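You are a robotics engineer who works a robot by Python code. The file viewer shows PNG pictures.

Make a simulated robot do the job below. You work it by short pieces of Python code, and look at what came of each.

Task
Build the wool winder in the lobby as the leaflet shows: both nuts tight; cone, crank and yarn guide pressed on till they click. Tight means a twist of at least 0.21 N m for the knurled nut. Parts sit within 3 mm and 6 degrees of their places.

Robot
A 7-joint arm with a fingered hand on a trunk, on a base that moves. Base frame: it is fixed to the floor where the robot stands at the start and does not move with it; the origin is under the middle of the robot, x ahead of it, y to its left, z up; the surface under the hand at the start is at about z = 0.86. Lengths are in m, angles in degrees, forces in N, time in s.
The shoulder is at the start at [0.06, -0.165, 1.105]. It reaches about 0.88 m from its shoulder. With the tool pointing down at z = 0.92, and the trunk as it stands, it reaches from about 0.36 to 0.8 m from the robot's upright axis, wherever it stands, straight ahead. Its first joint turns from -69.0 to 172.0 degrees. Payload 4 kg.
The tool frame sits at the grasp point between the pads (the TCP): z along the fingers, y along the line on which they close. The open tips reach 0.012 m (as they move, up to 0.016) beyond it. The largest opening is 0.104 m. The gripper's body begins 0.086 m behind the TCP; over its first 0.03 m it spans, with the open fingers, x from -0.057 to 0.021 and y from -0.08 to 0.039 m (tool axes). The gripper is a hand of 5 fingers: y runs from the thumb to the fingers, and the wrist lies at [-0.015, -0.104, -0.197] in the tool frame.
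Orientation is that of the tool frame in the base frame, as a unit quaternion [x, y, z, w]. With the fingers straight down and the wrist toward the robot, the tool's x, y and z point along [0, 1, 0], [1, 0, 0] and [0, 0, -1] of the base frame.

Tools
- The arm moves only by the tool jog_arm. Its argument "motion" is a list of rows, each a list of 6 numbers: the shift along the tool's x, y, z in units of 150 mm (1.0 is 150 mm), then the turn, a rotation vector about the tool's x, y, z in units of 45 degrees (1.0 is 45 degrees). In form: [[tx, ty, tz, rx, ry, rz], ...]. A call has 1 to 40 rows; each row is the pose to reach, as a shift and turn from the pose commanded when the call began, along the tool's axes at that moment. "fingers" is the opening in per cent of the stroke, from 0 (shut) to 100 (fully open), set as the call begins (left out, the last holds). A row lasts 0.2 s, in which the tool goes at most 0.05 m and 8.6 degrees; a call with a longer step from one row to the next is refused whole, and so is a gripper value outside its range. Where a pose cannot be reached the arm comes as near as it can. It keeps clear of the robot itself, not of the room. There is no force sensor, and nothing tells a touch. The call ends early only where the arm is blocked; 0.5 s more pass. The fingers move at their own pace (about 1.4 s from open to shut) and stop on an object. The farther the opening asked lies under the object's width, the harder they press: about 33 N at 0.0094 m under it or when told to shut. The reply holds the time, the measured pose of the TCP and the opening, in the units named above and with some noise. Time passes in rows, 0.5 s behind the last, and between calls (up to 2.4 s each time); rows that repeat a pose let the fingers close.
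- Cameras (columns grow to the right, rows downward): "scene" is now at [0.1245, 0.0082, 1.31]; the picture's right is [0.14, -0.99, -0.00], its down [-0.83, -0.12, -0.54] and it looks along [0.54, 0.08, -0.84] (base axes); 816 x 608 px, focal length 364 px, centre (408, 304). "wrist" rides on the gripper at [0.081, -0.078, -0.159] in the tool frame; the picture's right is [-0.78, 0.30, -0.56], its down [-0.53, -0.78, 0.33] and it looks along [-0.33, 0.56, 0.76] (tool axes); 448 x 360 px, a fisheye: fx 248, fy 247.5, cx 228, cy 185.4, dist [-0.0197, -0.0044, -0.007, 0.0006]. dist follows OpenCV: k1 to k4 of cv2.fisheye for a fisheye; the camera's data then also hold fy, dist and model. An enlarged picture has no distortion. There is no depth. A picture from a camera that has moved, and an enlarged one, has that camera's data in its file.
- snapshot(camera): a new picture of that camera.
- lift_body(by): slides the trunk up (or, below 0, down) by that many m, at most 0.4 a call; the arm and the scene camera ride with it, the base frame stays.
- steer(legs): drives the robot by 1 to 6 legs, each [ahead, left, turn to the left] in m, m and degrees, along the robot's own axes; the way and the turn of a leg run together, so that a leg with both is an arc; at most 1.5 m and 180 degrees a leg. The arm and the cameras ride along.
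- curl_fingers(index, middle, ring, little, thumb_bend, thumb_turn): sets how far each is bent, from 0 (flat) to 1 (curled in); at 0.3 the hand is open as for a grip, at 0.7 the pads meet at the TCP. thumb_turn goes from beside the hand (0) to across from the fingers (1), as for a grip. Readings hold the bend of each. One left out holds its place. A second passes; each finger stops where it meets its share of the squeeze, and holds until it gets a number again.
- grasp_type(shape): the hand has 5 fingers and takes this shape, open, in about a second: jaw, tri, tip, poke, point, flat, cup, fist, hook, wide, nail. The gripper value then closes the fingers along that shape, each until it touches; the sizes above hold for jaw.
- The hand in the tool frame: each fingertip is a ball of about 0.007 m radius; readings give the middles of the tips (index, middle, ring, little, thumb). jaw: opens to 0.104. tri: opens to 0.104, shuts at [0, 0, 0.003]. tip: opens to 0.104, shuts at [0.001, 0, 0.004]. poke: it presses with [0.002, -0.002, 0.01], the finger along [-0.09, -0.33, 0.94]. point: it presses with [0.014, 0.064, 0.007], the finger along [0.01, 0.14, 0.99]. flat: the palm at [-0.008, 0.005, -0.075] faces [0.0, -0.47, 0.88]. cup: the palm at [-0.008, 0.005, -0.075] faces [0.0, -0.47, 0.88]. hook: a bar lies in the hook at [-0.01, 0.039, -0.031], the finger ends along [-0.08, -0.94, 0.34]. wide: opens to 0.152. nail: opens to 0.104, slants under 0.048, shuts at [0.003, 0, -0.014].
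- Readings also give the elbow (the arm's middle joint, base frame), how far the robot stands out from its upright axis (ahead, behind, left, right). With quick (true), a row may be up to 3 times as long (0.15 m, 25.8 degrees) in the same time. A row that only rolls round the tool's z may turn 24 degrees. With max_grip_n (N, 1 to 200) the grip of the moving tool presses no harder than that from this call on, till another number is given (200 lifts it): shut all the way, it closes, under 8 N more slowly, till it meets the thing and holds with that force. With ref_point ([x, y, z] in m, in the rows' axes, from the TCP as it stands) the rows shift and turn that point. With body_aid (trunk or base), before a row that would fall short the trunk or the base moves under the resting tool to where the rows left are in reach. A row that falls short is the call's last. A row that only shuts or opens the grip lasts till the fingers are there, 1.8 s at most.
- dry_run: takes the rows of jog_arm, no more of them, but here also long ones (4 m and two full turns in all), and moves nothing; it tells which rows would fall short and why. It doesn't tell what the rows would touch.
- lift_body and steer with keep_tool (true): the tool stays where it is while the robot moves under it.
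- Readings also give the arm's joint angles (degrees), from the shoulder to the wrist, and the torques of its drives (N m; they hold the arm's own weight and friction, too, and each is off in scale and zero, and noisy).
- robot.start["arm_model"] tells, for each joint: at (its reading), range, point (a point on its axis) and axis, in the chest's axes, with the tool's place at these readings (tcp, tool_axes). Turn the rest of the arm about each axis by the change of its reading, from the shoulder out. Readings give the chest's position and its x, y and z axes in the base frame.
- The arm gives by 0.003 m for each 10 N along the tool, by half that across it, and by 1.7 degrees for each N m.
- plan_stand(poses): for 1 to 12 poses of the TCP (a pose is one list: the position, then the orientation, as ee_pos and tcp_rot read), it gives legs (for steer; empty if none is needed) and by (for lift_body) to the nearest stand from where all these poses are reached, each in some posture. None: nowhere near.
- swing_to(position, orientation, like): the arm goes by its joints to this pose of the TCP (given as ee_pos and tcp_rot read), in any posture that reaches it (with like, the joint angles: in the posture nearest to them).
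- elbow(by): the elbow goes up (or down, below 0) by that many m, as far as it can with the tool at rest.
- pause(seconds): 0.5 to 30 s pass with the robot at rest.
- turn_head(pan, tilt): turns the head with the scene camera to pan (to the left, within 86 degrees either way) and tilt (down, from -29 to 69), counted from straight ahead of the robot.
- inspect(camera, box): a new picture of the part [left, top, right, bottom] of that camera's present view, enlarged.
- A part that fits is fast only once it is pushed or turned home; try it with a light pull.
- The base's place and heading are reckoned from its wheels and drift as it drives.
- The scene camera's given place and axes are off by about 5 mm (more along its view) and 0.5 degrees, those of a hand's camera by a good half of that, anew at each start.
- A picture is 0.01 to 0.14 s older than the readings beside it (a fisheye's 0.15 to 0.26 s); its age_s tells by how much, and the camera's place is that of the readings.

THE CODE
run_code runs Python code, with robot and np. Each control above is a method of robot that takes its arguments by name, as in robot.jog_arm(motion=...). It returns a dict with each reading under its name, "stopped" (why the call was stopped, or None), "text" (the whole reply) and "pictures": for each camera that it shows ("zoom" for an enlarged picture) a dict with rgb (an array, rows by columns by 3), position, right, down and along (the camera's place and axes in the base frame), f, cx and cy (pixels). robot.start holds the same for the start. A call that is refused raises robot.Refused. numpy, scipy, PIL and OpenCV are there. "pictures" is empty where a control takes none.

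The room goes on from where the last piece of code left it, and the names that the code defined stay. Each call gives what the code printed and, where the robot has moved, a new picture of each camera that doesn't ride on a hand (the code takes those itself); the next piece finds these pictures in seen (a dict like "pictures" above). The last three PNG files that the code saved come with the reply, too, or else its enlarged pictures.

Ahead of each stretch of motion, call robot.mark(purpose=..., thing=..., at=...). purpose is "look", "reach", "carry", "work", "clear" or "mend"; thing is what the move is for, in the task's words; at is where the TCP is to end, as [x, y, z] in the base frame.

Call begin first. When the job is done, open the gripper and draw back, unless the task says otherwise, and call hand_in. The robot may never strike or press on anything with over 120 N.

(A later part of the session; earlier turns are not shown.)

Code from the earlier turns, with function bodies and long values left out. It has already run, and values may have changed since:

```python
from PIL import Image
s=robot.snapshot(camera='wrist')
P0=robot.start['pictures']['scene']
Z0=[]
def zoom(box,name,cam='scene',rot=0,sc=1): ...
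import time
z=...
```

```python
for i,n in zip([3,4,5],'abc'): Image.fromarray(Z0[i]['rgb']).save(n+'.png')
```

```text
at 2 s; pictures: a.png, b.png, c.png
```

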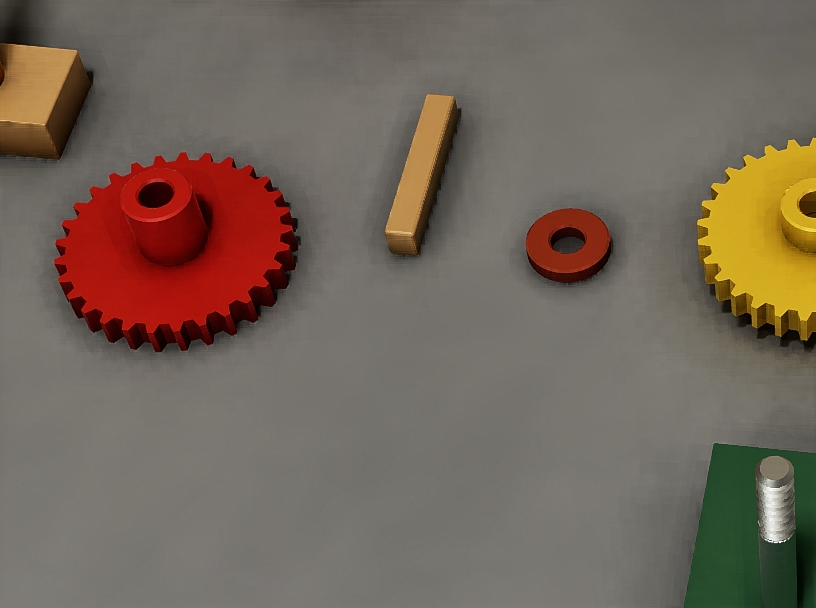

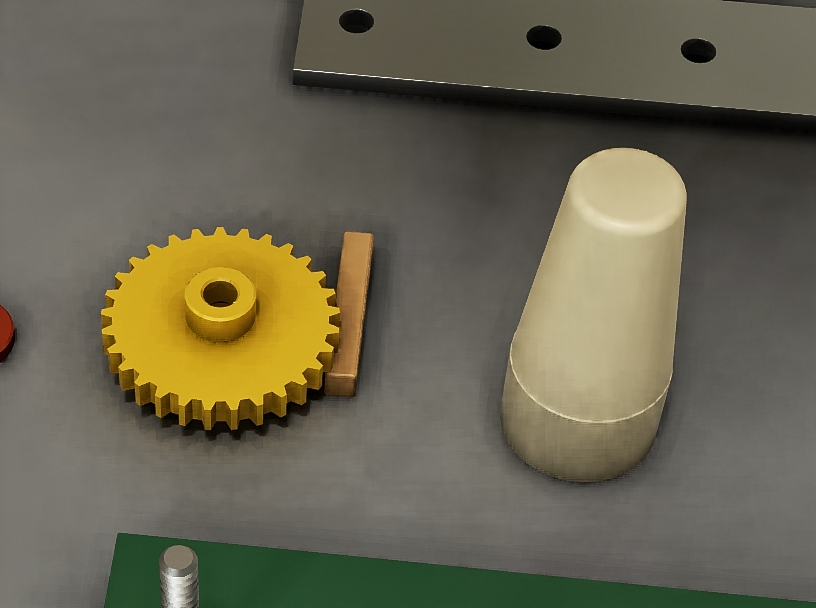

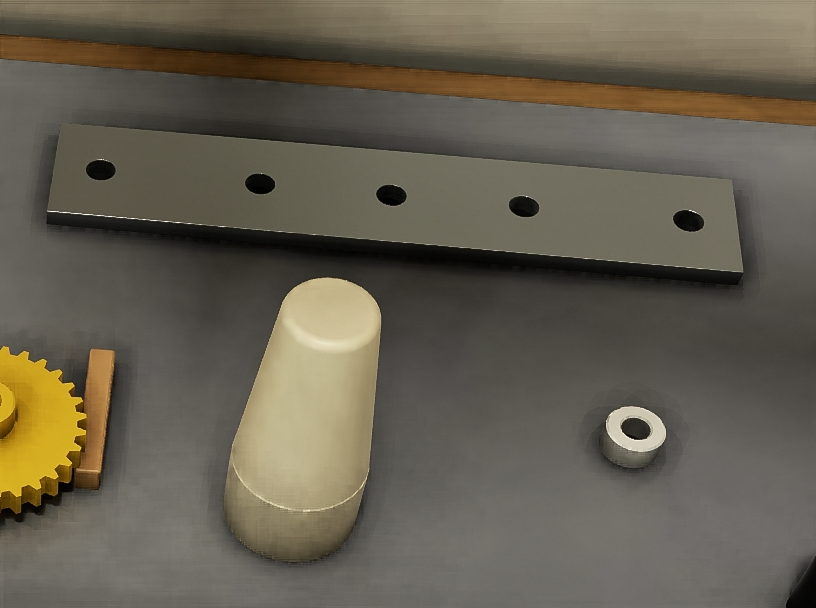

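```python
lib = r'''
import numpy as np, cv2
from PIL import Image, ImageDraw
from scipy.spatial.transform import Rotation as Rot, Slerp
from scipy.optimize import least_squares
from scipy import ndimage as ndi
np.set_printoptions(precision=4,suppress=True,linewidth=160)
def camR(p):
    M=np.array([p['right'],p['down'],p['along']],float).T
    U,_,V=np.linalg.svd(M); return U@V
def ray(p,u,v):
    if p.get('model')=='fisheye':
        K=np.array([[p['f'],0,p['cx']],[0,p['fy'],p['cy']],[0,0,1.]])
        x,y=cv2.fisheye.undistortPoints(np.array([[[u,v]]],float),K,np.array(p['dist'],float))[0,0]
    else: x,y=(u-p['cx'])/p['f'],(v-p['cy'])/p['f']
    d=camR(p)@np.array([x,y,1.]); return d/np.linalg.norm(d)
def hit(p,u,v,z):
    d=ray(p,u,v); o=np.array(p['position']); return o+d*(z-o[2])/d[2]
def proj(p,P):
    P=np.asarray(P,float); c=(P-np.array(p['position']))@camR(p)
    if p.get('model')=='fisheye':
        r=np.hypot(c[...,0],c[...,1])+1e-12; th=np.arctan2(r,c[...,2]); k=p['dist']
        td=th*(1+k[0]*th**2+k[1]*th**4+k[2]*th**6+k[3]*th**8)
        return np.stack([p['f']*td*c[...,0]/r+p['cx'],p['fy']*td*c[...,1]/r+p['cy']],-1)
    return np.stack([p['f']*c[...,0]/c[...,2]+p['cx'],p['f']*c[...,1]/c[...,2]+p['cy']],-1)
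def tri(obs):
    A=np.zeros((3,3));b=np.zeros(3)
    for p,u,v in obs:
        d=ray(p,u,v);M=np.eye(3)-np.outer(d,d);A+=M;b+=M@np.array(p['position'])
    X=np.linalg.solve(A,b)
    e=[np.linalg.norm(np.cross(ray(p,u,v),X-np.array(p['position']))) for p,u,v in obs]
    return X,np.array(e)
def top_over(p,u,v,B):
    # height at which the ray passes over the point B
    d=ray(p,u,v);o=np.array(p['position']);t=((B[:2]-o[:2])@d[:2])/(d[:2]@d[:2]);return o+t*d
'''
open('lib.py','w').write(lib); exec(lib)
zt=0.86
def H(i,u,v,z): return hit(Z0[i],u,v,z)
print('base front-left bottom',H(7,56,488,zt),'top',top_over(Z0[7],51,454,H(7,56,488,zt)))
print('base front-right bottom',H(8,632,584,zt),'top',top_over(Z0[8],661,553,H(8,632,584,zt)))
zb=zt+0.012
for n,i,u,v in [('BL',7,118,86),('BR',8,613,158),('h1',7,423,282),('h2',7,621,302),('h2',8,84,273),('h3',8,284,293),('hg',8,184,447),('sL',7,184,255),('sR',8,535,317)]:
    print(n,H(i,u,v,zb))
print('stud tops',top_over(Z0[7],179,111,H(7,184,255,zb)),top_over(Z0[8],627,183,H(8,535,317,zb)))
print('rack',H(0,775,545,zt),top_over(Z0[0],762,513,H(0,775,545,zt)),H(0,147,486,zt),top_over(Z0[0],122,451,H(0,147,486,zt)))
for n,u,v,tu,tv in [('brass',211,406,73,210),('steel',368,421,274,270),('black',527,436,473,334),('guide',694,463,582,210)]:
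    B=H(0,u,v,zt+0.012+(0.004 if n!='guide' else 0)); print(n,B,top_over(Z0[0],tu,tv,B))
for n,i,u,v,h in [('disc',0,511,160,.006),('blue',0,675,205,.016),('wash1',1,254,248,.004),('wash2',3,568,240,.004),('red',3,156,194,.025),('yellow',4,220,292,.024),('crank',1,436,283,0),('cone',4,580,415,0),('white',6,330,236,.008),('slvR',6,553,450,0),('slvL',2,304,157,0),('nut1',2,292,334,.012),('nut2',2,230,475,.012),('pl1',5,100,170,.004),('pl2',5,260,183,.004),('pl3',5,391,195,.004),('pl4',5,524,206,.004),('pl5',5,688,220,.004)]:
    print(n,H(i,u,v,zt+h))
print('wall foot',H(5,400,55,zt-.002),H(0,300,52,zt-.002))
S1=robot.snapshot(camera='scene')['pictures']['scene']
print({k:v for k,v in S1.items() if k!='rgb'})
```

```text
base front-left bottom [0.3233 0.0768 0.86  ] top [0.3233 0.0767 0.8776]
base front-right bottom [ 0.3279 -0.169   0.86  ] top [ 0.328  -0.1689  0.8773]
BL [0.4264 0.0797 0.872 ]
BR [ 0.4315 -0.1696  0.872 ]
h1 [ 0.3813 -0.      0.872 ]
h2 [ 0.3824 -0.0459  0.872 ]
h2 [ 0.3822 -0.0458  0.872 ]
h3 [ 0.3833 -0.0915  0.872 ]
hg [ 0.3411 -0.0695  0.872 ]
sL [0.3807 0.0562 0.872 ]
sR [ 0.385  -0.1482  0.872 ]
stud tops [0.3808 0.0561 0.9316] [ 0.3849 -0.1483  0.9301]
rack [0.5052 0.2782 0.86  ] [0.5053 0.2781 0.8726] [0.502  0.4624 0.86  ] [0.5022 0.4622 0.8735]
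brass [0.5201 0.4434 0.876 ] [0.5198 0.4436 0.9437]
steel [0.5206 0.397  0.876 ] [0.5205 0.3971 0.9293]
black [0.5212 0.3506 0.876 ] [0.5214 0.3504 0.9128]
guide [0.5214 0.3035 0.872 ] [0.5219 0.3028 0.9579]
disc [0.6452 0.4109 0.866 ]
blue [0.6204 0.3443 0.876 ]
wash1 [0.5967 0.2851 0.864 ]
wash2 [0.4923 0.131  0.864 ]
red [0.4753 0.2343 0.885 ]
yellow [0.4971 0.0644 0.884 ]
crank [0.5938 0.229  0.86  ]
cone [ 0.489  -0.0323  0.86  ]
white [ 0.5279 -0.1367  0.868 ]
slvR [ 0.4712 -0.1918  0.86  ]
slvL [0.4654 0.372  0.86  ]
nut1 [0.3868 0.3351 0.872 ]
nut2 [0.3357 0.3314 0.872 ]
pl1 [0.6257 0.0423 0.864 ]
pl2 [ 0.6269 -0.0137  0.864 ]
pl3 [ 0.6272 -0.059   0.864 ]
pl4 [ 0.6281 -0.1046  0.864 ]
pl5 [ 0.6289 -0.1601  0.864 ]
wall foot [ 0.7099 -0.0614  0.858 ] [0.6979 0.5104 0.858 ]
{'position': array([0.1479, 0.0114, 1.3915]), 'right': array([ 0.1409, -0.99  , -0.0018]), 'down': array([-0.0894, -0.0109, -0.9959]), 'along': array([ 0.986 ,  0.1405, -0.09  ]), 'f': 364.0, 'cx': 408.0, 'cy': 304.0, 'age_s': 0.034}
at 2 s; pictures: none, as the robot has not moved
```

```python
lib2=r'''
AM=robot.start['arm_model']
q0=np.array(AM['at']);JP=np.array(AM['point']);JA=np.array(AM['axis']);JA/=np.linalg.norm(JA,axis=1)[:,None];JR=np.array(AM['range'])
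T0p=np.array(AM['tcp']);T0R=Rot.from_matrix(np.array(AM['tool_axes']).T).as_matrix()
def rodr(a,t):
    K=np.array([[0,-a[2],a[1]],[a[2],0,-a[0]],[-a[1],a[0],0]]);return np.eye(3)+np.sin(t)*K+(1-np.cos(t))*K@K
def fk(q,full=False):
    R=np.eye(3);t=np.zeros(3);pts=[];axs=[]
    for i in range(7):
        pts.append(R@JP[i]+t);axs.append(R@JA[i])
        Ri=rodr(JA[i],np.radians(q[i]-q0[i]))
        t=t+R@(JP[i]-Ri@JP[i]);R=R@Ri
    if full: return R@T0p+t,R@T0R,np.array(pts),np.array(axs)
    return R@T0p+t,R@T0R
def jac(q):
    p,R,pts,axs=fk(q,True)
    return np.vstack([np.cross(axs,p-pts).T,axs.T])
RD=np.array([[0,1,0],[1,0,0],[0,0,-1.]]).T
def Ry(yaw): return Rot.from_euler('z',yaw,degrees=True).as_matrix()@RD
def yaw_of(R): return np.degrees(np.arctan2(R[1,1],R[0,1]))
def ik(p,R,qi,chest=np.array([0.003,-0.0016,1.105]),w=0.002):
    pc=np.array(p)-chest;mid=JR.mean(1);hw=(JR[:,1]-JR[:,0])/2
    def f(q):
        a,B=fk(q);return np.r_[(a-pc)*10,Rot.from_matrix(B@R.T).as_rotvec()*2,w*((q-mid)/hw)**3*5]
    s=least_squares(f,np.clip(qi,JR[:,0]+1,JR[:,1]-1),bounds=(JR[:,0],JR[:,1]),x_scale=50,max_nfev=60)
    a,B=fk(s.x);return s.x,np.linalg.norm(a-pc),np.degrees(np.linalg.norm(Rot.from_matrix(B@R.T).as_rotvec()))
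'''
open('lib2.py','w').write(lib2);exec(lib2)
W0=s['pictures']['wrist']
print('door foot',hit(P0,238,457,0),hit(P0,222,528,0),'right',hit(P0,612,510,0))
print('table front',hit(P0,0,347,.858),hit(P0,686,432,.858), 'white',hit(P0,700,435,.858))
# shelf front right top corner: scene (484,443)?, wrist start
print(ray(S1,119,430),ray(S1,483,452))
print(tri([(S1,164,459),(P0,125,25)]))
print(tri([(S1,484,464),(P0,498,13)]))
for dy in [0,0.15,0.25]:
  for name,p in [('h2',[.382,-.046,.92]),('hg',[.34,-.07,.95]),('sR',[.385,-.148,.93]),('brass',[.52,.443,.92]),('disc',[.645,.41,.87]),('slvR',[.47,-.19,.88]),('nut2',[.335,.33,.87])]:
    ok=[]
    for yaw in range(-60,181,20):
        q,e,er=ik(p,Ry(yaw),q0,np.array([0.003,dy,1.105]))
        if e<.002 and er<1: ok.append(yaw)
    print(dy,name,ok)
```

```text
door foot [0.2747 0.6111 0.    ] [0.0731 0.5797 0.    ] right [ 0.2911 -0.6117  0.    ]
table front [0.2656 0.5966 0.858 ] [ 0.279  -0.3069  0.858 ] white [ 0.2777 -0.3225  0.858 ]
[ 0.6373  0.6975 -0.3276] [ 0.8905 -0.0618 -0.4507]
(array([0.5932, 0.4246, 1.1243]), array([0.003, 0.003]))
(array([ 0.5662, -0.0184,  1.1652]), array([0.0006, 0.0006]))
0 h2 [-60, -40, -20, 0, 20, 40, 60]
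0 hg [-60, -40, 60]
0 sR [-60, -40, 40]
0 brass []
0 disc []
0 slvR [-60, -40, -20, 0, 20, 40]
0 nut2 [20, 40, 60, 80]
0.15 h2 [-60, 20, 40]
0.15 hg [160]
0.15 sR [-60, -40, -20, 0, 20, 60, 160]
0.15 brass [0, 20, 40, 60]
0.15 disc [0, 20, 40]
0.15 slvR [-60, -40, -20, 0, 20]
0.15 nut2 [-60, -40, -20, 0, 20, 40, 60, 80, 120, 140, 160]
0.25 h2 [-60, -40, -20, 0, 20, 60, 160]
0.25 hg [0, 20, 60]
0.25 sR [-60, -40, -20, 0, 40, 60, 80, 160, 180]
0.25 brass [-60, -40, -20, 0, 20, 40, 60, 120]
0.25 disc [-40, -20, 0, 20, 40]
0.25 slvR [-60, -40, -20, 0, 40, 60, 80, 100]
0.25 nut2 [-60, -40, -20, 0, 20, 40, 60, 80, 120, 140]
at 2 s; pictures: none, as the robot has not moved
```

```python
lib3=r'''
def fkb(Q):
    N=len(Q);R=np.tile(np.eye(3),(N,1,1));t=np.zeros((N,3));pts=[];axs=[]
    for i in range(7):
        pts.append(R@JP[i]+t);axs.append(R@JA[i])
        a=JA[i];K=np.array([[0,-a[2],a[1]],[a[2],0,-a[0]],[-a[1],a[0],0]]);th=np.radians(Q[:,i]-q0[i])[:,None,None]
        Ri=np.eye(3)+np.sin(th)*K+(1-np.cos(th))*(K@K)
        t=t+np.einsum('nij,nj->ni',R,JP[i]-Ri@JP[i]);R=R@Ri
    return R@T0p+t,R@T0R,np.stack(pts,1),np.stack(axs,1)
def ikb(Pc,Rs,Q,it=60,marg=5,k0=0.15):
    Q=Q.copy();mid=JR.mean(1);hw=(JR[:,1]-JR[:,0])/2
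    for k in range(it):
        p,R,pts,axs=fkb(Q)
        J=np.concatenate([np.cross(axs,p[:,None]-pts),axs*0.3],2).transpose(0,2,1)
        e=np.concatenate([Pc-p,0.3*Rot.from_matrix(Rs@R.transpose(0,2,1)).as_rotvec()],1)
        Jp=J.transpose(0,2,1)@np.linalg.inv(J@J.transpose(0,2,1)+1e-4*np.eye(6))
        g=-k0*((Q-mid)/hw)**5*(k<it-10)
        d=np.einsum('nij,nj->ni',Jp,e)+g-np.einsum('nij,nj->ni',Jp@J,g)
        d*=np.minimum(1,0.35/(np.abs(d).max(1)+1e-9))[:,None]
        Q=np.clip(Q+np.degrees(d),JR[:,0]+marg,JR[:,1]-marg)
    return Q,np.linalg.norm(e,axis=1),pts
'''
open('lib3.py','w').write(lib3);exec(lib3)
pts_={'h2':[.382,-.046,.93],'hg':[.34,-.07,.95],'sR':[.385,-.148,.92],'sL':[.381,.056,.92],'brass':[.52,.443,.92],'disc':[.645,.41,.875],'slvR':[.47,-.19,.88],'plate':[.627,-.06,.87],'nut2':[.335,.33,.87]}
yaws=np.arange(-90,151,15)
seeds=np.array([q0,[60,30,-40,90,-90,70,-70],[40,50,-20,90,-60,60,-40],[30,30,0,90,-90,60,-90]],float)
t0=time.time()
for st in [(0,.2,0),(0,.2,.15),(-.08,.25,.0),(-.08,.25,.12),(-.05,.3,.12),(0,.3,.2)]:
    ch=np.array([0.003,0,1.105])+st
    print(st)
    for n,p in pts_.items():
        Rs=np.repeat(np.array([Ry(y) for y in yaws]),len(seeds),0);Q=np.tile(seeds,(len(yaws),1))
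        Q,e,_=ikb(np.tile(np.array(p)-ch,(len(Q),1)),Rs,Q)
        ok=(e.reshape(len(yaws),-1)<1e-3).any(1)
        print('  %6s'%n,' '.join('%4d'%y if o else '   .' for y,o in zip(yaws,ok)))
print(time.time()-t0)
```

```text
(0, 0.2, 0)
      h2  -90  -75    .    .    .    .    .    .   30   45   60   75   90  105  120  135  150
      hg    .    .    .    .    .    .    .    .    .   45   60   75   90  105  120  135  150
      sR    .    .  -60  -45  -30  -15    0    .    .   45   60   75   90  105  120  135    .
      sL  -90  -75  -60    .    .    .    .    .    .    .    .   75   90  105  120  135  150
   brass    .    .    .    .    .  -15    0   15   30   45   60    .   90  105  120  135    .
    disc    .    .    .    .    .  -15    0   15   30   45   60   75   90    .    .    .    .
    slvR  -90  -75  -60  -45  -30  -15    0    .    .   45   60   75   90  105  120  135    .
   plate  -90  -75  -60  -45  -30  -15    0   15    .   45   60   75   90  105  120    .    .
    nut2  -90  -75  -60  -45  -30  -15    0   15   30   45   60   75   90  105  120  135  150
(0, 0.2, 0.15)
      h2  -90  -75  -60  -45    .    .    0   15   30   45   60   75   90  105  120  135  150
      hg  -90    .    .    .    .    .    .    .   30   45   60   75   90  105  120  135  150
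      sR  -90  -75  -60  -45  -30  -15    0   15    .   45   60   75   90  105  120  135  150
      sL  -90  -75  -60  -45    .    .    .    .   30   45   60   75   90  105  120  135  150
   brass    .    .    .    .    .  -15    0   15   30   45   60   75   90  105  120    .    .
    disc    .    .    .    .    .    .    0   15   30   45   60   75    .    .    .    .    .
    slvR  -90  -75  -60  -45  -30  -15    0    .    .   45   60   75   90  105  120  135  150
   plate  -90  -75  -60  -45  -30  -15    0   15    .   45   60   75   90    .    .    .    .
    nut2  -90  -75  -60  -45  -30  -15    0   15   30   45   60   75   90  105  120  135  150
(-0.08, 0.25, 0.0)
      h2  -90  -75  -60  -45  -30  -15    0   15    .   45   60   75   90  105  120  135  150
      hg    .    .  -60  -45  -30  -15    0   15    .   45   60   75   90  105  120  135    .
      sR  -90  -75  -60  -45  -30  -15    0    .    .   45   60   75   90  105  120    .    .
      sL  -90  -75  -60  -45  -30  -15    0   15   30    .   60   75   90  105  120  135  150
   brass    .    .    .    .  -30  -15    0   15   30   45    .   75   90  105    .    .    .
    disc    .    .    .    .    .    .    0   15   30    .    .    .    .    .    .    .    .
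    slvR  -90  -75  -60  -45  -30  -15    0    .    .   45   60   75   90  105    .    .    .
   plate  -90  -75  -60  -45  -30  -15    0    .    .   45   60    .    .    .    .    .    .
    nut2  -90  -75  -60  -45  -30  -15    0   15   30   45   60   75   90  105  120  135  150
(-0.08, 0.25, 0.12)
      h2  -90  -75  -60  -45  -30  -15    0   15    .   45   60   75   90  105  120  135  150
      hg  -90  -75  -60  -45  -30  -15    0   15    .   45   60   75   90  105  120  135  150
      sR  -90  -75  -60  -45  -30  -15    0    .    .   45   60   75   90  105  120  135  150
      sL  -90  -75  -60  -45  -30  -15    0   15   30   45   60   75   90  105  120  135  150
   brass    .    .    .    .  -30  -15    0   15   30   45   60   75   90  105    .    .    .
    disc    .    .    .    .    .    .    .   15    .    .    .    .    .    .    .    .    .
    slvR  -90  -75  -60  -45  -30  -15    0    .    .   45   60   75   90    .    .    .    .
   plate  -90  -75  -60  -45  -30  -15    0    .    .   45    .    .    .    .    .    .    .
    nut2  -90  -75  -60  -45  -30  -15    0   15   30   45   60   75   90  105  120  135  150
(-0.05, 0.3, 0.12)
      h2  -90  -75  -60  -45  -30  -15    0   15    .   45   60   75   90  105  120  135  150
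      hg  -90  -75  -60  -45  -30  -15    0   15    .   45   60   75   90  105  120  135  150
      sR  -90  -75  -60  -45  -30  -15    0    .    .   45   60   75   90  105  120  135  150
      sL  -90  -75  -60  -45  -30  -15    0   15   30   45   60   75   90  105  120  135  150
   brass    .    .  -60  -45  -30  -15    0   15   30   45   60   75   90  105  120  135    .
    disc    .    .    .    .  -30  -15    0   15   30   45   60    .    .    .    .    .    .
    slvR  -90  -75  -60  -45  -30  -15    .    .    .    .   60   75   90    .    .    .    .
   plate  -90  -75  -60  -45  -30  -15    0    .    .   45    .    .    .    .    .    .    .
    nut2  -90  -75  -60  -45  -30  -15    0   15   30   45   60   75   90  105  120  135  150
(0, 0.3, 0.2)
      h2  -90  -75  -60  -45    .  -15    0   15   30   45   60   75   90  105  120  135  150
      hg  -90  -75  -60  -45  -30  -15    0   15    .   45   60   75   90  105  120  135  150
      sR  -90  -75  -60  -45  -30  -15    0    .    .   45   60   75    .  105  120  135  150
      sL  -90  -75  -60  -45    .    .    .   15   30   45   60   75   90  105  120  135  150
   brass    .    .  -60  -45  -30  -15    0   15   30   45   60   75   90  105  120  135  150
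    disc    .    .    .  -45  -30  -15    0   15   30   45   60   75    .    .    .    .    .
    slvR  -90  -75  -60  -45  -30  -15    .    .    .    .    .   75   90  105    .    .    .
   plate  -90  -75  -60  -45  -30  -15    0    .    .   45   60    .    .    .    .    .    .
    nut2  -90  -75  -60  -45  -30  -15    0    .    .   45   60   75   90  105  120  135  150
7.508488893508911
at 2 s; pictures: none, as the robot has not moved
```

```python
def track(p,yaws,qs,st):
    ch=np.array([0.003,0,1.105])+st;out=[];Q=np.array([qs],float)
    for y in yaws:
        Q,e,pts=ikb((np.array(p)-ch)[None],Ry(y)[None],Q,it=40,marg=2)
        print(y,Q[0].round(0),'err %.4f'%e[0],'elbow',(pts[0,3]+ch).round(2))
st=np.array([-0.03,.25,.12])
track(pts_['h2'],range(-60,166,15),[60,30,-40,90,-90,70,-70],st)
print()
track(pts_['h2'],range(-60,166,15),[60,30,-40,90,90,-70,70],st)
```

```text
-60 [  68.   72.  -87.  132. -138.  101.  -60.] err 0.0000 elbow [ 0.15 -0.23  1.18]
-45 [  68.   77.  -88.  134. -143.   90.  -73.] err 0.0000 elbow [ 0.12 -0.24  1.19]
-30 [  62.   83.  -83.  135. -145.   77.  -87.] err 0.0000 elbow [ 0.09 -0.25  1.2 ]
-15 [  56.   88.  -78.  135. -144.   63. -103.] err 0.0000 elbow [ 0.06 -0.25  1.21]
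0 [  51.   92.  -73.  132. -137.   49. -121.] err 0.0000 elbow [ 0.04 -0.25  1.22]
15 [  44.   94.  -67.  128. -123.   38. -145.] err 0.0000 elbow [ 0.03 -0.25  1.23]
30 [  34.   94.  -56.  124. -102.   33. -170.] err 0.0337 elbow [ 0.03 -0.25  1.24]
45 [  38.   91.  -56.  117.  -81.   39. -170.] err 0.1982 elbow [ 0.05 -0.25  1.22]
60 [  21.   84.  -33.  109.  -73.   53. -170.] err 0.3069 elbow [ 0.06 -0.25  1.19]
75 [  12.   56.   -1.  103.  -88.   89. -170.] err 0.3595 elbow [ 0.09 -0.2   1.05]
90 [  22.   51.   -6.   96.  -89.  101. -170.] err 0.4249 elbow [ 0.13 -0.18  1.03]
105 [  30.   48.  -14.   90.  -89.  108. -170.] err 0.4866 elbow [ 0.16 -0.16  1.04]
120 [  37.   46.  -23.   85.  -88.  113. -170.] err 0.5469 elbow [ 0.19 -0.15  1.05]
135 [  50.   40.  -38.   67.  -84.  113. -170.] err 0.6441 elbow [ 0.25 -0.12  1.07]
150 [  63.   30.  -59.   42.  -86.  113. -170.] err 0.7902 elbow [ 0.31 -0.06  1.1 ]
165 [  64.   32.  -68.   54.  -85.  113. -170.] err 0.8056 elbow [ 0.3  -0.08  1.1 ]

-60 [  55.   71.  -72.  132.   39. -104.  117.] err 0.0000 elbow [ 0.14 -0.23  1.16]
-45 [ 54.  77. -73. 134.  36. -92. 105.] err 0.0000 elbow [ 0.11 -0.24  1.17]
-30 [ 51.  83. -71. 135.  35. -78.  91.] err 0.0000 elbow [ 0.08 -0.25  1.19]
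-15 [ 47.  88. -69. 135.  36. -63.  77.] err 0.0000 elbow [ 0.06 -0.25  1.21]
0 [ 44.  92. -66. 132.  43. -49.  60.] err 0.0000 elbow [ 0.04 -0.25  1.23]
15 [ 41.  94. -64. 128.  57. -38.  35.] err 0.0000 elbow [ 0.03 -0.25  1.24]
30 [ 39.  94. -61. 124.  78. -34.   3.] err 0.0000 elbow [ 0.03 -0.25  1.24]
45 [ 39.  92. -58. 118.  99. -37. -28.] err 0.0000 elbow [ 0.04 -0.25  1.23]
60 [ 39.  89. -56. 112. 111. -47. -50.] err 0.0000 elbow [ 0.05 -0.25  1.21]
75 [ 38.  84. -51. 107. 115. -59. -66.] err 0.0000 elbow [ 0.07 -0.25  1.19]
90 [ 38.  78. -47. 102. 115. -73. -77.] err 0.0000 elbow [ 0.09 -0.24  1.17]
105 [ 42.  73. -49.  97. 114. -84. -88.] err 0.0000 elbow [ 0.12 -0.23  1.15]
120 [ 51.  69. -57.  94. 114. -93. -99.] err 0.0000 elbow [ 0.14 -0.23  1.15]
135 [  62.   67.  -70.   92.  114.  -98. -111.] err 0.0000 elbow [ 0.17 -0.22  1.16]
150 [  72.   64.  -83.   91.  113. -102. -122.] err 0.0000 elbow [ 0.19 -0.21  1.18]
165 [  80.   61.  -93.   92.  111. -104. -133.] err 0.0000 elbow [ 0.21 -0.2   1.19]
at 2 s; pictures: none, as the robot has not moved
```

```python
st=np.array([-0.02,.22,0]);ch=np.array([0.003,0,1.105])+st
HP=np.array([[0,0,0],[0.024,0.074,0.011],[-0.058,0.074,0.011],[0,-0.068,0.011],[0.081+.02,-0.078,-0.159],[-0.015,-0.104,-0.197],[0.024,0.074,-0.06],[-0.058,0.074,-0.06]])
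def natural(p,yaw,seed=[60,40,-50,90,80,-60,0]):
    Q,e,pts=ikb((np.array(p)-ch)[None],Ry(yaw)[None],np.array([seed],float),it=80,marg=2);return Q[0],e[0]
for n,p in pts_.items():
    q,e=natural(p,0 if n=='plate' else 45);print(n,q.round(0),round(e,4),(fk(q,True)[2][3]+ch).round(2))
for tgt,yaw in [([.50,.39,1.02],45),([.45,.35,1.05],45),([.42,.30,1.08],45),([.40,.15,1.08],45)]:
    q,e=natural(tgt,yaw);print(tgt,q.round(0),round(e,4))
    for a in np.linspace(0,1,9):
        p,R,pts,_=fk(q0+(q-q0)*a,True);X=HP@R.T+p+ch
        print('   ',(p+ch).round(2),'max x %.2f at z %.2f'%(X[:,0].max(),X[X[:,0].argmax(),2]),'min z %.2f'%X[:,2].min(),'max y %.2f'%X[:,1].max())
```

```text
h2 [ 45.  96. -43. 126. 104. -53. -16.] 0.0 [ 0.04 -0.28  1.13]
hg [ 59. 106. -56. 129. 113. -54. -24.] 0.0 [-0.02 -0.27  1.15]
sR [ 55. 101. -59. 112. 118. -55. -41.] 0.0 [ 0.01 -0.28  1.14]
sL [ 53.  78. -48. 135.  83. -63.  10.] 0.0 [ 0.12 -0.27  1.07]
brass [ 84.   4. -80.  85.  61. -68.  37.] 0.0 [0.38 0.05 1.07]
disc [ 78.  -1. -73.  54.  65. -60.   9.] 0.0 [0.37 0.08 1.04]
slvR [ 34.  82. -33.  90. 109. -65. -46.] 0.0 [ 0.09 -0.28  1.07]
plate [ 64.  55. -60.  88.  57. -66.  31.] 0.0 [ 0.24 -0.21  1.02]
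nut2 [ 78.  24. -88. 133.  47. -79.  65.] 0.0 [ 0.35 -0.06  1.04]
[0.5, 0.39, 1.02] [ 97.  13. -79.  94.  75. -72.  38.] 0.0
    [0.43 0.25 1.19] max x 0.50 at z 1.18 min z 1.18 max y 0.36
    [0.36 0.36 1.18] max x 0.45 at z 1.21 min z 1.11 max y 0.39
    [0.3  0.43 1.22] max x 0.40 at z 1.39 min z 1.13 max y 0.47
    [0.29 0.47 1.31] max x 0.45 at z 1.35 min z 1.21 max y 0.52
    [0.36 0.49 1.37] max x 0.48 at z 1.27 min z 1.27 max y 0.55
    [0.46 0.49 1.36] max x 0.52 at z 1.37 min z 1.20 max y 0.56
    [0.55 0.47 1.26] max x 0.58 at z 1.23 min z 1.17 max y 0.55
    [0.56 0.44 1.13] max x 0.63 at z 1.18 min z 1.09 max y 0.52
    [0.5  0.39 1.02] max x 0.59 at z 1.01 min z 1.01 max y 0.46
[0.45, 0.35, 1.05] [102.  21. -79. 106.  81. -74.  44.] 0.0
    [0.43 0.25 1.19] max x 0.50 at z 1.18 min z 1.18 max y 0.36
    [0.36 0.35 1.18] max x 0.45 at z 1.21 min z 1.12 max y 0.39
    [0.28 0.42 1.23] max x 0.38 at z 1.39 min z 1.13 max y 0.46
    [0.26 0.46 1.31] max x 0.43 at z 1.36 min z 1.21 max y 0.51
    [0.32 0.47 1.37] max x 0.45 at z 1.28 min z 1.28 max y 0.53
    [0.42 0.47 1.37] max x 0.47 at z 1.37 min z 1.21 max y 0.53
    [0.5  0.45 1.28] max x 0.53 at z 1.25 min z 1.19 max y 0.52
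    [0.51 0.41 1.16] max x 0.58 at z 1.21 min z 1.11 max y 0.49
    [0.45 0.35 1.05] max x 0.54 at z 1.04 min z 1.04 max y 0.42
[0.42, 0.3, 1.08] [107.  30. -77. 114.  87. -76.  44.] 0.0
    [0.43 0.25 1.19] max x 0.50 at z 1.18 min z 1.18 max y 0.36
    [0.35 0.35 1.18] max x 0.44 at z 1.21 min z 1.12 max y 0.38
    [0.27 0.41 1.23] max x 0.37 at z 1.40 min z 1.14 max y 0.45
    [0.25 0.44 1.32] max x 0.42 at z 1.37 min z 1.22 max y 0.49
    [0.3  0.44 1.39] max x 0.43 at z 1.30 min z 1.29 max y 0.50
    [0.4  0.43 1.39] max x 0.45 at z 1.39 min z 1.23 max y 0.50
    [0.47 0.41 1.3 ] max x 0.51 at z 1.27 min z 1.21 max y 0.48
    [0.48 0.37 1.18] max x 0.55 at z 1.23 min z 1.14 max y 0.44
    [0.42 0.3  1.08] max x 0.51 at z 1.07 min z 1.07 max y 0.37
[0.4, 0.15, 1.08] [101.  56. -68. 125.  97. -79.  28.] 0.0
    [0.43 0.25 1.19] max x 0.50 at z 1.18 min z 1.18 max y 0.36
    [0.35 0.33 1.18] max x 0.44 at z 1.22 min z 1.12 max y 0.37
    [0.28 0.37 1.25] max x 0.37 at z 1.41 min z 1.15 max y 0.42
    [0.26 0.38 1.35] max x 0.42 at z 1.39 min z 1.24 max y 0.44
    [0.33 0.35 1.42] max x 0.44 at z 1.32 min z 1.32 max y 0.42
    [0.43 0.31 1.41] max x 0.48 at z 1.42 min z 1.24 max y 0.38
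    [0.5  0.26 1.32] max x 0.53 at z 1.29 min z 1.21 max y 0.34
    [0.49 0.21 1.18] max x 0.56 at z 1.24 min z 1.15 max y 0.29
    [0.4  0.15 1.08] max x 0.49 at z 1.07 min z 1.07 max y 0.22
at 2 s; pictures: none, as the robot has not moved
```

```python
rng=np.random.default_rng(0)
ch0=np.array([0.003,-0.0016,1.105+0.08])
def evalpath(qa,qb,ch):
    Q=qa+(qb-qa)*np.linspace(0,1,25)[:,None];p,R,pts,_=fkb(Q);p=p+ch
    X=np.einsum('nij,kj->nki',R,HP)+p[:,None]
    d=p[-1]-p[0];t=np.clip((p-p[0])@d/(d@d),0,1);dev=np.linalg.norm(p-p[0]-t[:,None]*d,axis=1).max()
    return dev,X[...,0].max(),X[...,0].min(),X[...,2].min(),X[...,2].max(),min(p[0,2],p[-1,2])-p[:,2].min(),X[...,1].max()
N=1500
P=np.c_[rng.uniform(.36,.5,N),rng.uniform(.05,.25,N),rng.uniform(1.02,1.15,N)];Y=rng.uniform(20,70,N)
Q=np.array([90,30,-70,100,80,-60,30.])+rng.normal(0,25,(N,7))
Q,e,pts=ikb(P-ch0,np.array([Ry(y) for y in Y]),Q,it=50,k0=0.02)
res=[(evalpath(q0,Q[i],ch0),i) for i in range(N) if e[i]<1e-3 and Q[i,5]<0]
res.sort(key=lambda r:r[0][0])
for r,i in res[:8]: print(np.round(r,3),P[i].round(2),round(Y[i]),Q[i].round(0),(pts[i,3]+ch0).round(2))
```

```text
[0.24  0.602 0.248 1.015 1.468 0.    0.265] [0.47 0.06 1.03] 58 [ 88.  36. -82. 116.  78. -63.  25.] [ 0.35 -0.35  1.18]
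[0.241 0.587 0.224 1.025 1.468 0.    0.282] [0.48 0.05 1.04] 47 [ 118.   32. -113.  116.   83.  -43.   44.] [ 0.33 -0.33  1.32]
[0.242 0.646 0.267 1.02  1.488 0.    0.26 ] [0.49 0.05 1.03] 67 [ 82.  34. -73. 107.  84. -67.   5.] [ 0.35 -0.34  1.15]
[0.244 0.596 0.243 1.015 1.468 0.    0.27 ] [0.46 0.06 1.03] 55 [ 89.  35. -82. 117.  75. -64.  30.] [ 0.35 -0.34  1.19]
[0.244 0.629 0.261 1.016 1.471 0.    0.27 ] [0.49 0.07 1.03] 66 [ 87.  32. -79. 107.  84. -63.  10.] [ 0.36 -0.33  1.17]
[0.244 0.612 0.25  1.026 1.468 0.    0.266] [0.47 0.05 1.04] 52 [ 88.  35. -79. 116.  75. -67.  31.] [ 0.35 -0.34  1.18]
[0.244 0.607 0.247 1.015 1.468 0.    0.272] [0.47 0.06 1.03] 44 [ 88.  34. -81. 118.  68. -70.  43.] [ 0.35 -0.34  1.18]
[0.246 0.612 0.251 1.014 1.468 0.    0.279] [0.48 0.08 1.02] 62 [ 90.  31. -84. 110.  81. -61.  20.] [ 0.36 -0.32  1.19]
at 2 s; pictures: none, as the robot has not moved
```

```python
pe=np.array([.42,.12,1.07])
Qe,e,pts=ikb((pe-ch0)[None],Ry(45)[None],np.array([[105,30,-95,115,85,-55,40.]]),it=50,k0=0.02);qe=Qe[0];print(qe.round(1),e,(pts[0,3]+ch0))
best=[]
for k in range(3000):
    qm=q0+(qe-q0)*rng.uniform(.3,.7)+rng.normal(0,1,7)*[15,10,15,8,35,25,35]
    if (qm<JR[:,0]+8).any() or (qm>JR[:,1]-8).any() or abs(qm[5])<12: continue
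    a=evalpath(q0,qm,ch0);b=evalpath(qm,qe,ch0)
    if max(a[0],b[0])<.16 and max(a[1],b[1])<.525 and min(a[2],b[2])>.23 and min(a[3],b[3])>1.03 and max(a[5],b[5])<.035:
        best.append((np.abs(qm-q0).max()+np.abs(qe-qm).max()+0.3*(np.abs(qm-q0).sum()+np.abs(qe-qm).sum())+200*max(a[4],b[4]),qm,a,b))
best.sort(key=lambda r:r[0]);print(len(best))
for c,qm,a,b in best[:5]: print(round(c),qm.round(0),np.round(a,2),np.round(b,2),(fk(qm)[0]+ch0).round(2))
```

```text
[109.5  23.9 -94.2 119.6  76.6 -62.2  58.4] [0.] [ 0.3611 -0.2842  1.2913]
0
at 2 s; pictures: none, as the robot has not moved
```

```python
from scipy.optimize import minimize
def cost(qm,qe):
    a=evalpath(q0,qm,ch0);b=evalpath(qm,qe,ch0);pen=0
    for r in (a,b):
        pen+=max(0,r[0]-.165)+max(0,r[1]-.52)+max(0,.22-r[2])+max(0,1.03-r[3])+max(0,r[5]-.035)
    pen+=np.maximum(0,np.maximum(JR[:,0]+8-qm,qm-JR[:,1]+8)).sum()/100
    return 2e4*pen+np.linalg.norm(qm-q0)+np.linalg.norm(qe-qm)
for pe in ([.42,.12,1.07],[.39,.12,1.07]):
  Qe,e,pts=ikb((np.array(pe)-ch0)[None],Ry(45)[None],np.array([[105,30,-95,115,85,-55,40.]]),it=50,k0=0.02);qe=Qe[0];print(qe.round(1),e)
  for fr in (.4,.6):
    s_=minimize(cost,q0+(qe-q0)*fr,args=(qe,),method='Powell',options=dict(maxfev=2000));qm=s_.x
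    print(round(s_.fun),qm.round(0),np.round(evalpath(q0,qm,ch0),2),np.round(evalpath(qm,qe,ch0),2),(fk(qm)[0]+ch0).round(2))
```

```text
[109.5  23.9 -94.2 119.6  76.6 -62.2  58.4] [0.]
378 [ 48.  21. -60. 111. -28.  44. -39.] [0.05 0.52 0.22 1.03 1.47 0.02 0.26] [0.11 0.52 0.25 1.03 1.29 0.   0.31] [0.34 0.2  1.17]
364 [ 64.  22. -72. 112.   6.  14. -12.] [0.13 0.52 0.22 1.04 1.47 0.   0.29] [0.05 0.52 0.28 1.04 1.28 0.   0.31] [0.41 0.25 1.19]
[110.7  23.5 -93.5 124.4  75.6 -63.7  64. ] [0.]
359 [ 83.  24. -75. 112. -29.  42. -34.] [0.05 0.52 0.22 1.1  1.47 0.03 0.26] [0.1  0.5  0.22 1.06 1.33 0.   0.31] [0.31 0.23 1.22]
354 [111.  32. -81. 116.   5.   8.  -2.] [0.13 0.52 0.22 1.18 1.47 0.02 0.26] [0.07 0.51 0.26 1.06 1.42 0.   0.28] [0.39 0.21 1.38]
at 2 s; pictures: none, as the robot has not moved
```

```python
def quat(R): return Rot.from_matrix(R).as_quat().tolist()
def brief(r):
    R=Rot.from_quat(r['tcp_rot']).as_matrix()
    print('t',r['t'],'pos',r['ee_pos'],'yaw %.1f'%yaw_of(R),'tilt %.2f'%np.degrees(np.arccos(min(1,-R[2,2]))),'gap',r['finger_gap'],'stop',r['stopped'],'\n   q',r['joint angles'],'elbow',r['elbow'],'chest',r['chest position'])
qm=np.array([83,24,-75,112,-29,42,-34.])
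robot.mark(purpose='reach',thing='steel axle',at=[0.39,0.12,1.07])
r=robot.lift_body(by=0.08);brief(r)
chp=np.array(r['chest position']);chR=np.array(r['chest axes']).T
p,R=fk(qm)
r=robot.swing_to(position=(chR@p+chp).tolist(),orientation=quat(chR@R),like=qm.tolist());brief(r)
if not r['stopped'] and np.abs(np.array(r['joint angles'])-qm).max()<25:
    r=robot.swing_to(position=[.39,.12,1.07],orientation=quat(Ry(45)),like=qe.tolist());brief(r)
print(r['text'])
```

```text
t 3.1 pos [0.4516, 0.0314, 1.2687] yaw 0.1 tilt 0.16 gap 0.1036 stop None 
   q [112.0, 20.0, -62.6, 103.6, -99.5, 114.4, -101.9] elbow [0.3591, -0.2626, 1.3139] chest [0.0031, -0.0016, 1.184]
t 6.2 pos [0.316, 0.2246, 1.2231] yaw 158.7 tilt 115.64 gap 0.1036 stop None 
   q [103.9, 25.1, -98.2, 112.5, 7.4, 37.4, -65.0] elbow [0.3671, -0.2914, 1.2604] chest [0.0034, -0.0021, 1.1875]
t: 6.2
ee_pos: [0.316, 0.2246, 1.2231]
tcp_rot: [-0.529, 0.06, 0.328, 0.78]
finger_gap: 0.1036
shape: jaw
bend: [0.3, 0.3, 0.3, 0.3, 0.3, 0.97]
fingertips: [[0.006, 0.0571, 0.0033], [-0.011, 0.0597, 0.004], [-0.0283, 0.0593, 0.0003], [-0.0425, 0.0571, -0.0192], [0.0, -0.0593, 0.0024]]
joint angles: [103.9, 25.1, -98.2, 112.5, 7.4, 37.4, -65.0]
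joint torques: [13.92, -0.36, 7.89, -1.21, 0.39, 0.07, 0.11]
elbow: [0.3671, -0.2914, 1.2604]
trunk travel left (down, up): [-0.68, 0.23]
robot x, y, heading: [-0.0004, 0.0005, 0.0]
stands out: [0.467, 0.24, 0.252, 0.356]
chest position: [0.0034, -0.0021, 1.1875]
chest axes: [[1.0, 0.0, -0.0025], [0.0, 1.0, 0.0014], [0.0025, -0.0014, 1.0]]
head pan, tilt: [8.1, 5.0]
at 6 s; pictures: scene
```

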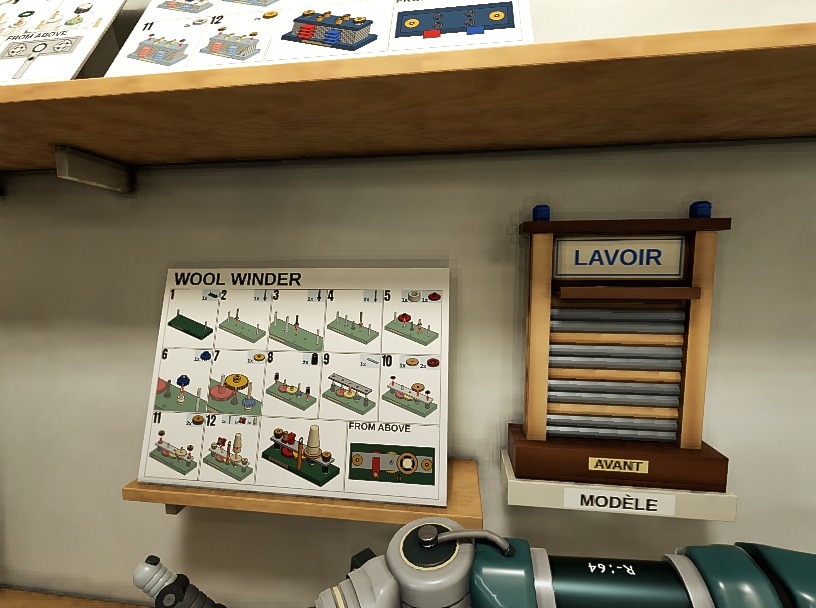

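```python
zoom([320,283,450,356],'a.png');zoom([260,345,385,420],'b.png');zoom([340,420,450,500],'c.png')
qn=np.array(r['joint angles'])
for q_ in (qe,qe+[0,0,-10,0,0,0,0]): print(np.round(evalpath(qn,q_,ch0),2))
```

```text
[0.1  0.5  0.22 1.06 1.28 0.   0.31]
[0.11 0.51 0.22 0.98 1.28 0.   0.31]
at 6 s; pictures: a.png, b.png, c.png
```

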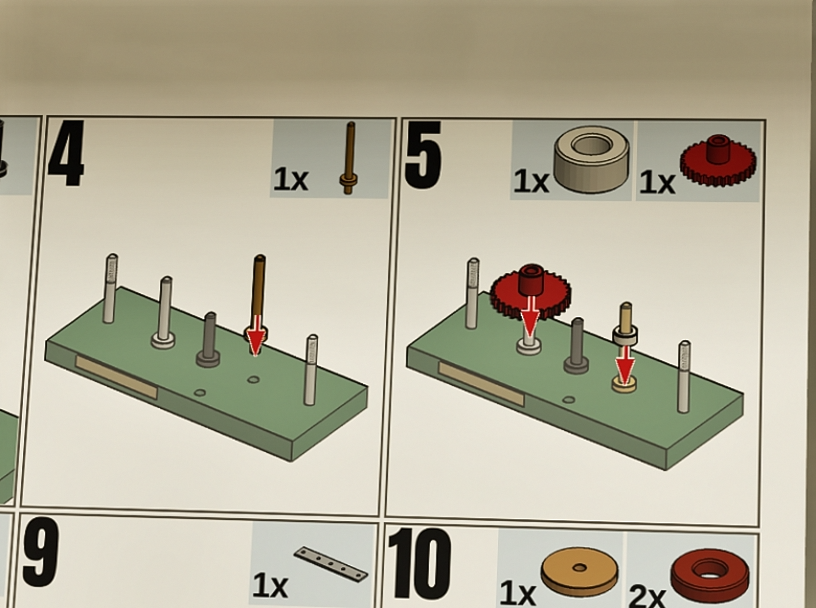

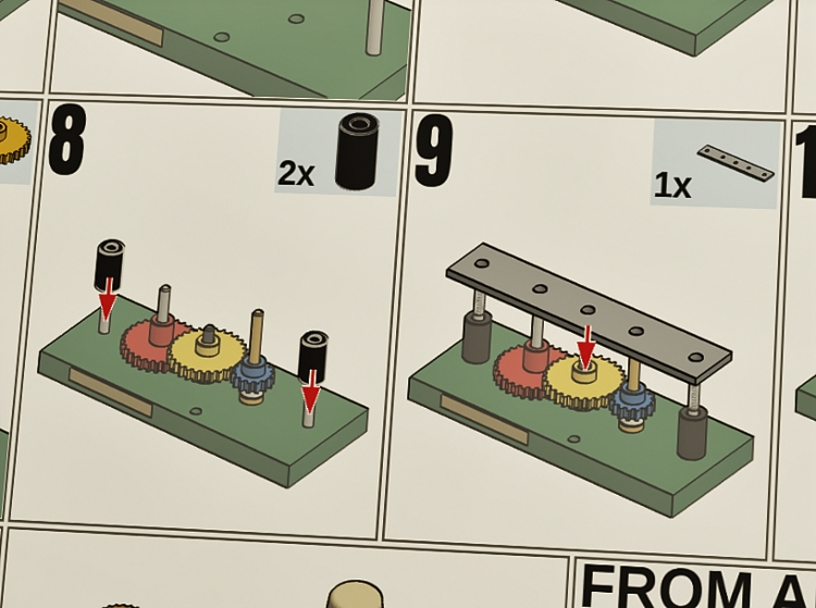

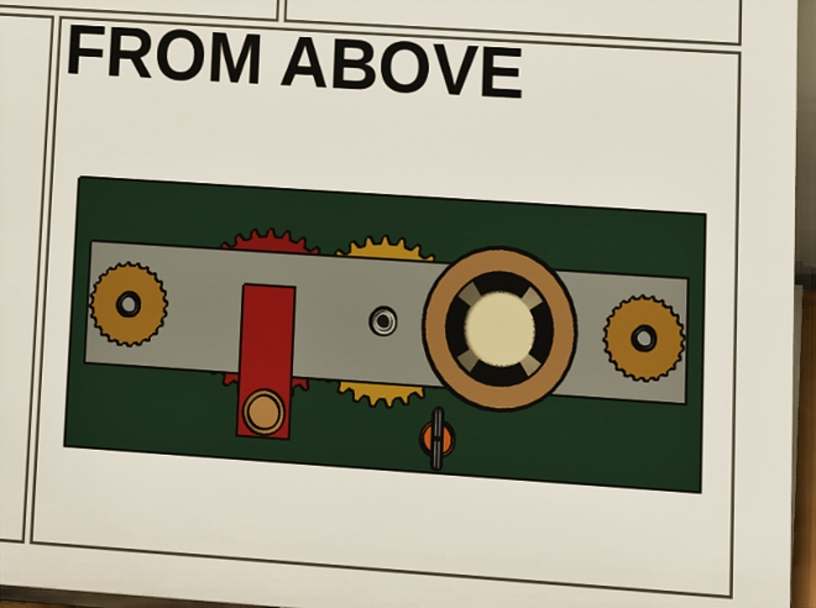

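```python
r=robot.swing_to(position=[.39,.12,1.07],orientation=quat(Ry(45)),like=qe.tolist());brief(r)
robot.mark(purpose='reach',thing='steel axle',at=[0.37,0.34,1.07])
r=robot.steer(legs=[[-0.02,0.22,0]]);brief(r)
r=robot.turn_head(pan=-20,tilt=52);print(r['text'])
w=robot.snapshot(camera='wrist')
Image.fromarray(w['pictures']['wrist']['rgb']).resize((896,720),Image.LANCZOS).save('w.png')
```

```text
t 10.1 pos [0.3893, 0.1212, 1.0699] yaw 45.0 tilt 0.32 gap 0.1036 stop None 
   q [109.9, 23.1, -92.0, 124.7, 75.0, -65.4, 64.3] elbow [0.3607, -0.2802, 1.291] chest [0.0036, -0.0018, 1.184]
t 12.2 pos [0.3695, 0.3375, 1.0706] yaw 45.1 tilt 0.26 gap 0.1036 stop None 
   q [109.9, 23.1, -92.0, 124.6, 75.1, -65.4, 64.2] elbow [0.3409, -0.0638, 1.2929] chest [-0.0179, 0.2147, 1.1834]
t: 13.8
ee_pos: [0.3696, 0.3375, 1.0706]
tcp_rot: [0.382, 0.924, 0.001, 0.002]
finger_gap: 0.1036
shape: jaw
bend: [0.3, 0.3, 0.3, 0.3, 0.3, 0.97]
fingertips: [[0.006, 0.0571, 0.0033], [-0.011, 0.0597, 0.004], [-0.0283, 0.0593, 0.0003], [-0.0425, 0.0571, -0.0192], [0.0, -0.0593, 0.0024]]
joint angles: [109.8, 23.0, -92.0, 124.6, 75.0, -65.4, 64.3]
joint torques: [12.89, 0.16, 7.26, -2.43, -0.82, 0.3, 0.02]
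elbow: [0.3409, -0.0638, 1.2929]
trunk travel left (down, up): [-0.678, 0.232]
robot x, y, heading: [-0.0218, 0.2152, 0.2]
stands out: [0.471, 0.24, 0.24, 0.34]
chest position: [-0.0179, 0.2145, 1.1834]
chest axes: [[1.0, 0.0014, -0.0024], [-0.0014, 1.0, 0.0014], [0.0024, -0.0014, 1.0]]
head pan, tilt: [-20.0, 51.9]
at 14 s; pictures: scene, w.png
```

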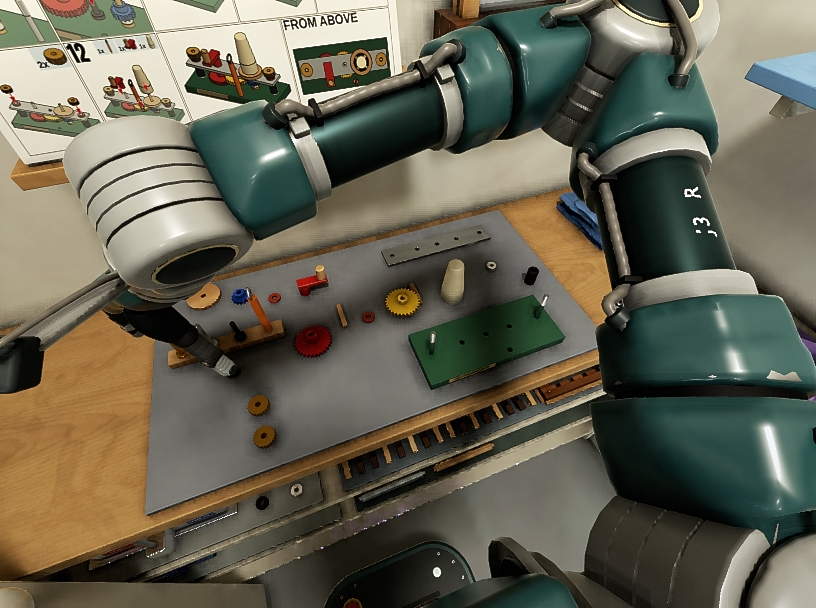

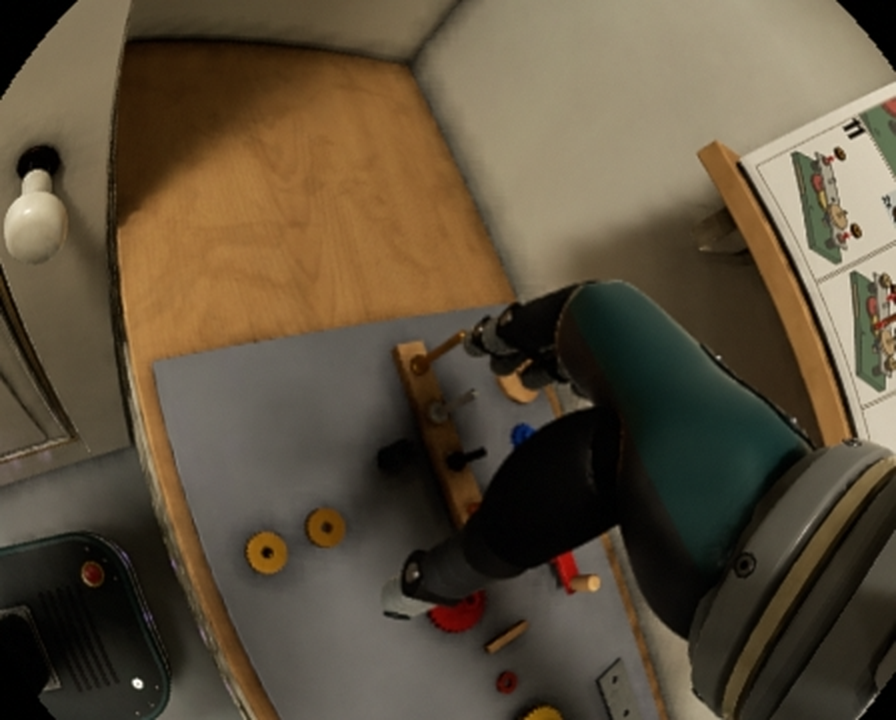

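```python
for cam in ('scene','wrist'):
    L=[robot.snapshot(camera=cam) for i in range(8)]
    print(L[0].keys())
    A=np.array([np.r_[l['pictures'][cam]['position'],l['pictures'][cam]['along'],l['pictures'][cam]['right']] for l in L]);print(cam,A.mean(0),'\n',A.std(0)*1000)
print(L[0]['text'])
print([l.get('ee_pos') for l in L],[l.get('tcp_rot') for l in L],[l.get('joint torques') for l in L])
```

```text
dict_keys(['stopped', 'text', 'taken', 'pictures'])
scene [ 0.1052  0.1879  1.3951  0.5782 -0.2089 -0.7887 -0.3403 -0.9403 -0.0005] 
 [0. 0. 0. 0. 0. 0. 0. 0. 0.]
dict_keys(['stopped', 'text', 'taken', 'pictures'])
wrist [ 0.2551  0.3377  1.229   0.6305  0.1597 -0.7595  0.7579 -0.338   0.558 ] 
 [0. 0. 0. 0. 0. 0. 0. 0. 0.]
taken
[None, None, None, None, None, None, None, None] [None, None, None, None, None, None, None, None] [None, None, None, None, None, None, None, None]
at 14 s; pictures: none, as the robot has not moved
```

```python
lib4=r'''
def snap(cam): 
    p=robot.snapshot(camera=cam)['pictures'][cam];p['cam']=cam;return p
def look(cam,P,mag=6,full=None):
    full=full or snap(cam);u,v=proj(full,P);h,w=full['rgb'].shape[:2]
    bw=w/mag;bh=(h/mag if cam=='scene' else bw*0.8)
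    if cam=='wrist': bw*=0.8
    l=int(np.clip(u-bw/2,0,w-bw));t=int(np.clip(v-bh/2,0,h-bh))
    z=robot.inspect(camera=cam,box=[l,t,int(l+bw),int(t+bh)])['pictures']['zoom'];z['cam']=cam;return z
def save(p,name,sc=1,gam=1,marks=(),curves=(),grid=0):
    a=p['rgb']
    if gam!=1: a=(255*(a/255.)**gam).astype(np.uint8)
    im=Image.fromarray(a)
    if sc!=1: im=im.resize((int(im.width*sc),int(im.height*sc)),Image.BICUBIC)
    d=ImageDraw.Draw(im)
    for P in marks:
        u,v=(proj(p,P) if len(P)==3 else np.array(P))*sc;d.line([u-6,v,u+6,v],fill=(255,0,255));d.line([u,v-6,u,v+6],fill=(255,0,255))
    for C in curves:
        for u,v in (proj(p,C) if np.shape(C)[1]==3 else np.array(C))*sc: d.ellipse([u-1.2,v-1.2,u+.2,v+.2],fill=(0,255,255))
    if name: im.save(name)
    return im
def tile(ims,name,cols=None):
    cols=cols or len(ims);w=max(i.width for i in ims);h=max(i.height for i in ims)
    T=Image.new('RGB',(w*cols,h*((len(ims)+cols-1)//cols)))
    for k,i in enumerate(ims): T.paste(i,(k%cols*w,k//cols*h))
    T.save(name)
'''
open('lib4.py','w').write(lib4);exec(lib4)
SF=snap('scene');WF=snap('wrist')
A1=[look('scene',P,6,SF) for P in ([.38,.04,.89],[.38,-.11,.89],[.52,.36,.9],[.36,.33,.87],[.48,.18,.87],[.5,0.02,.88],[.52,-.15,.87],[.62,-.06,.87],[.61,.28,.87])]
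B1=[look('wrist',P,4,WF) for P in ([.52,.40,.9],[.36,.33,.87],[.49,.15,.87],[.6,.22,.87])]
save(A1[0],'a.png');save(A1[1],'b.png');tile([save(b,None,1.4,0.7) for b in B1],'c.png',2)
print([b['f'] for b in B1])
```

```text
[1214.6, 953.9, 839.8, 991.3]
at 14 s; pictures: a.png, b.png, c.png
```

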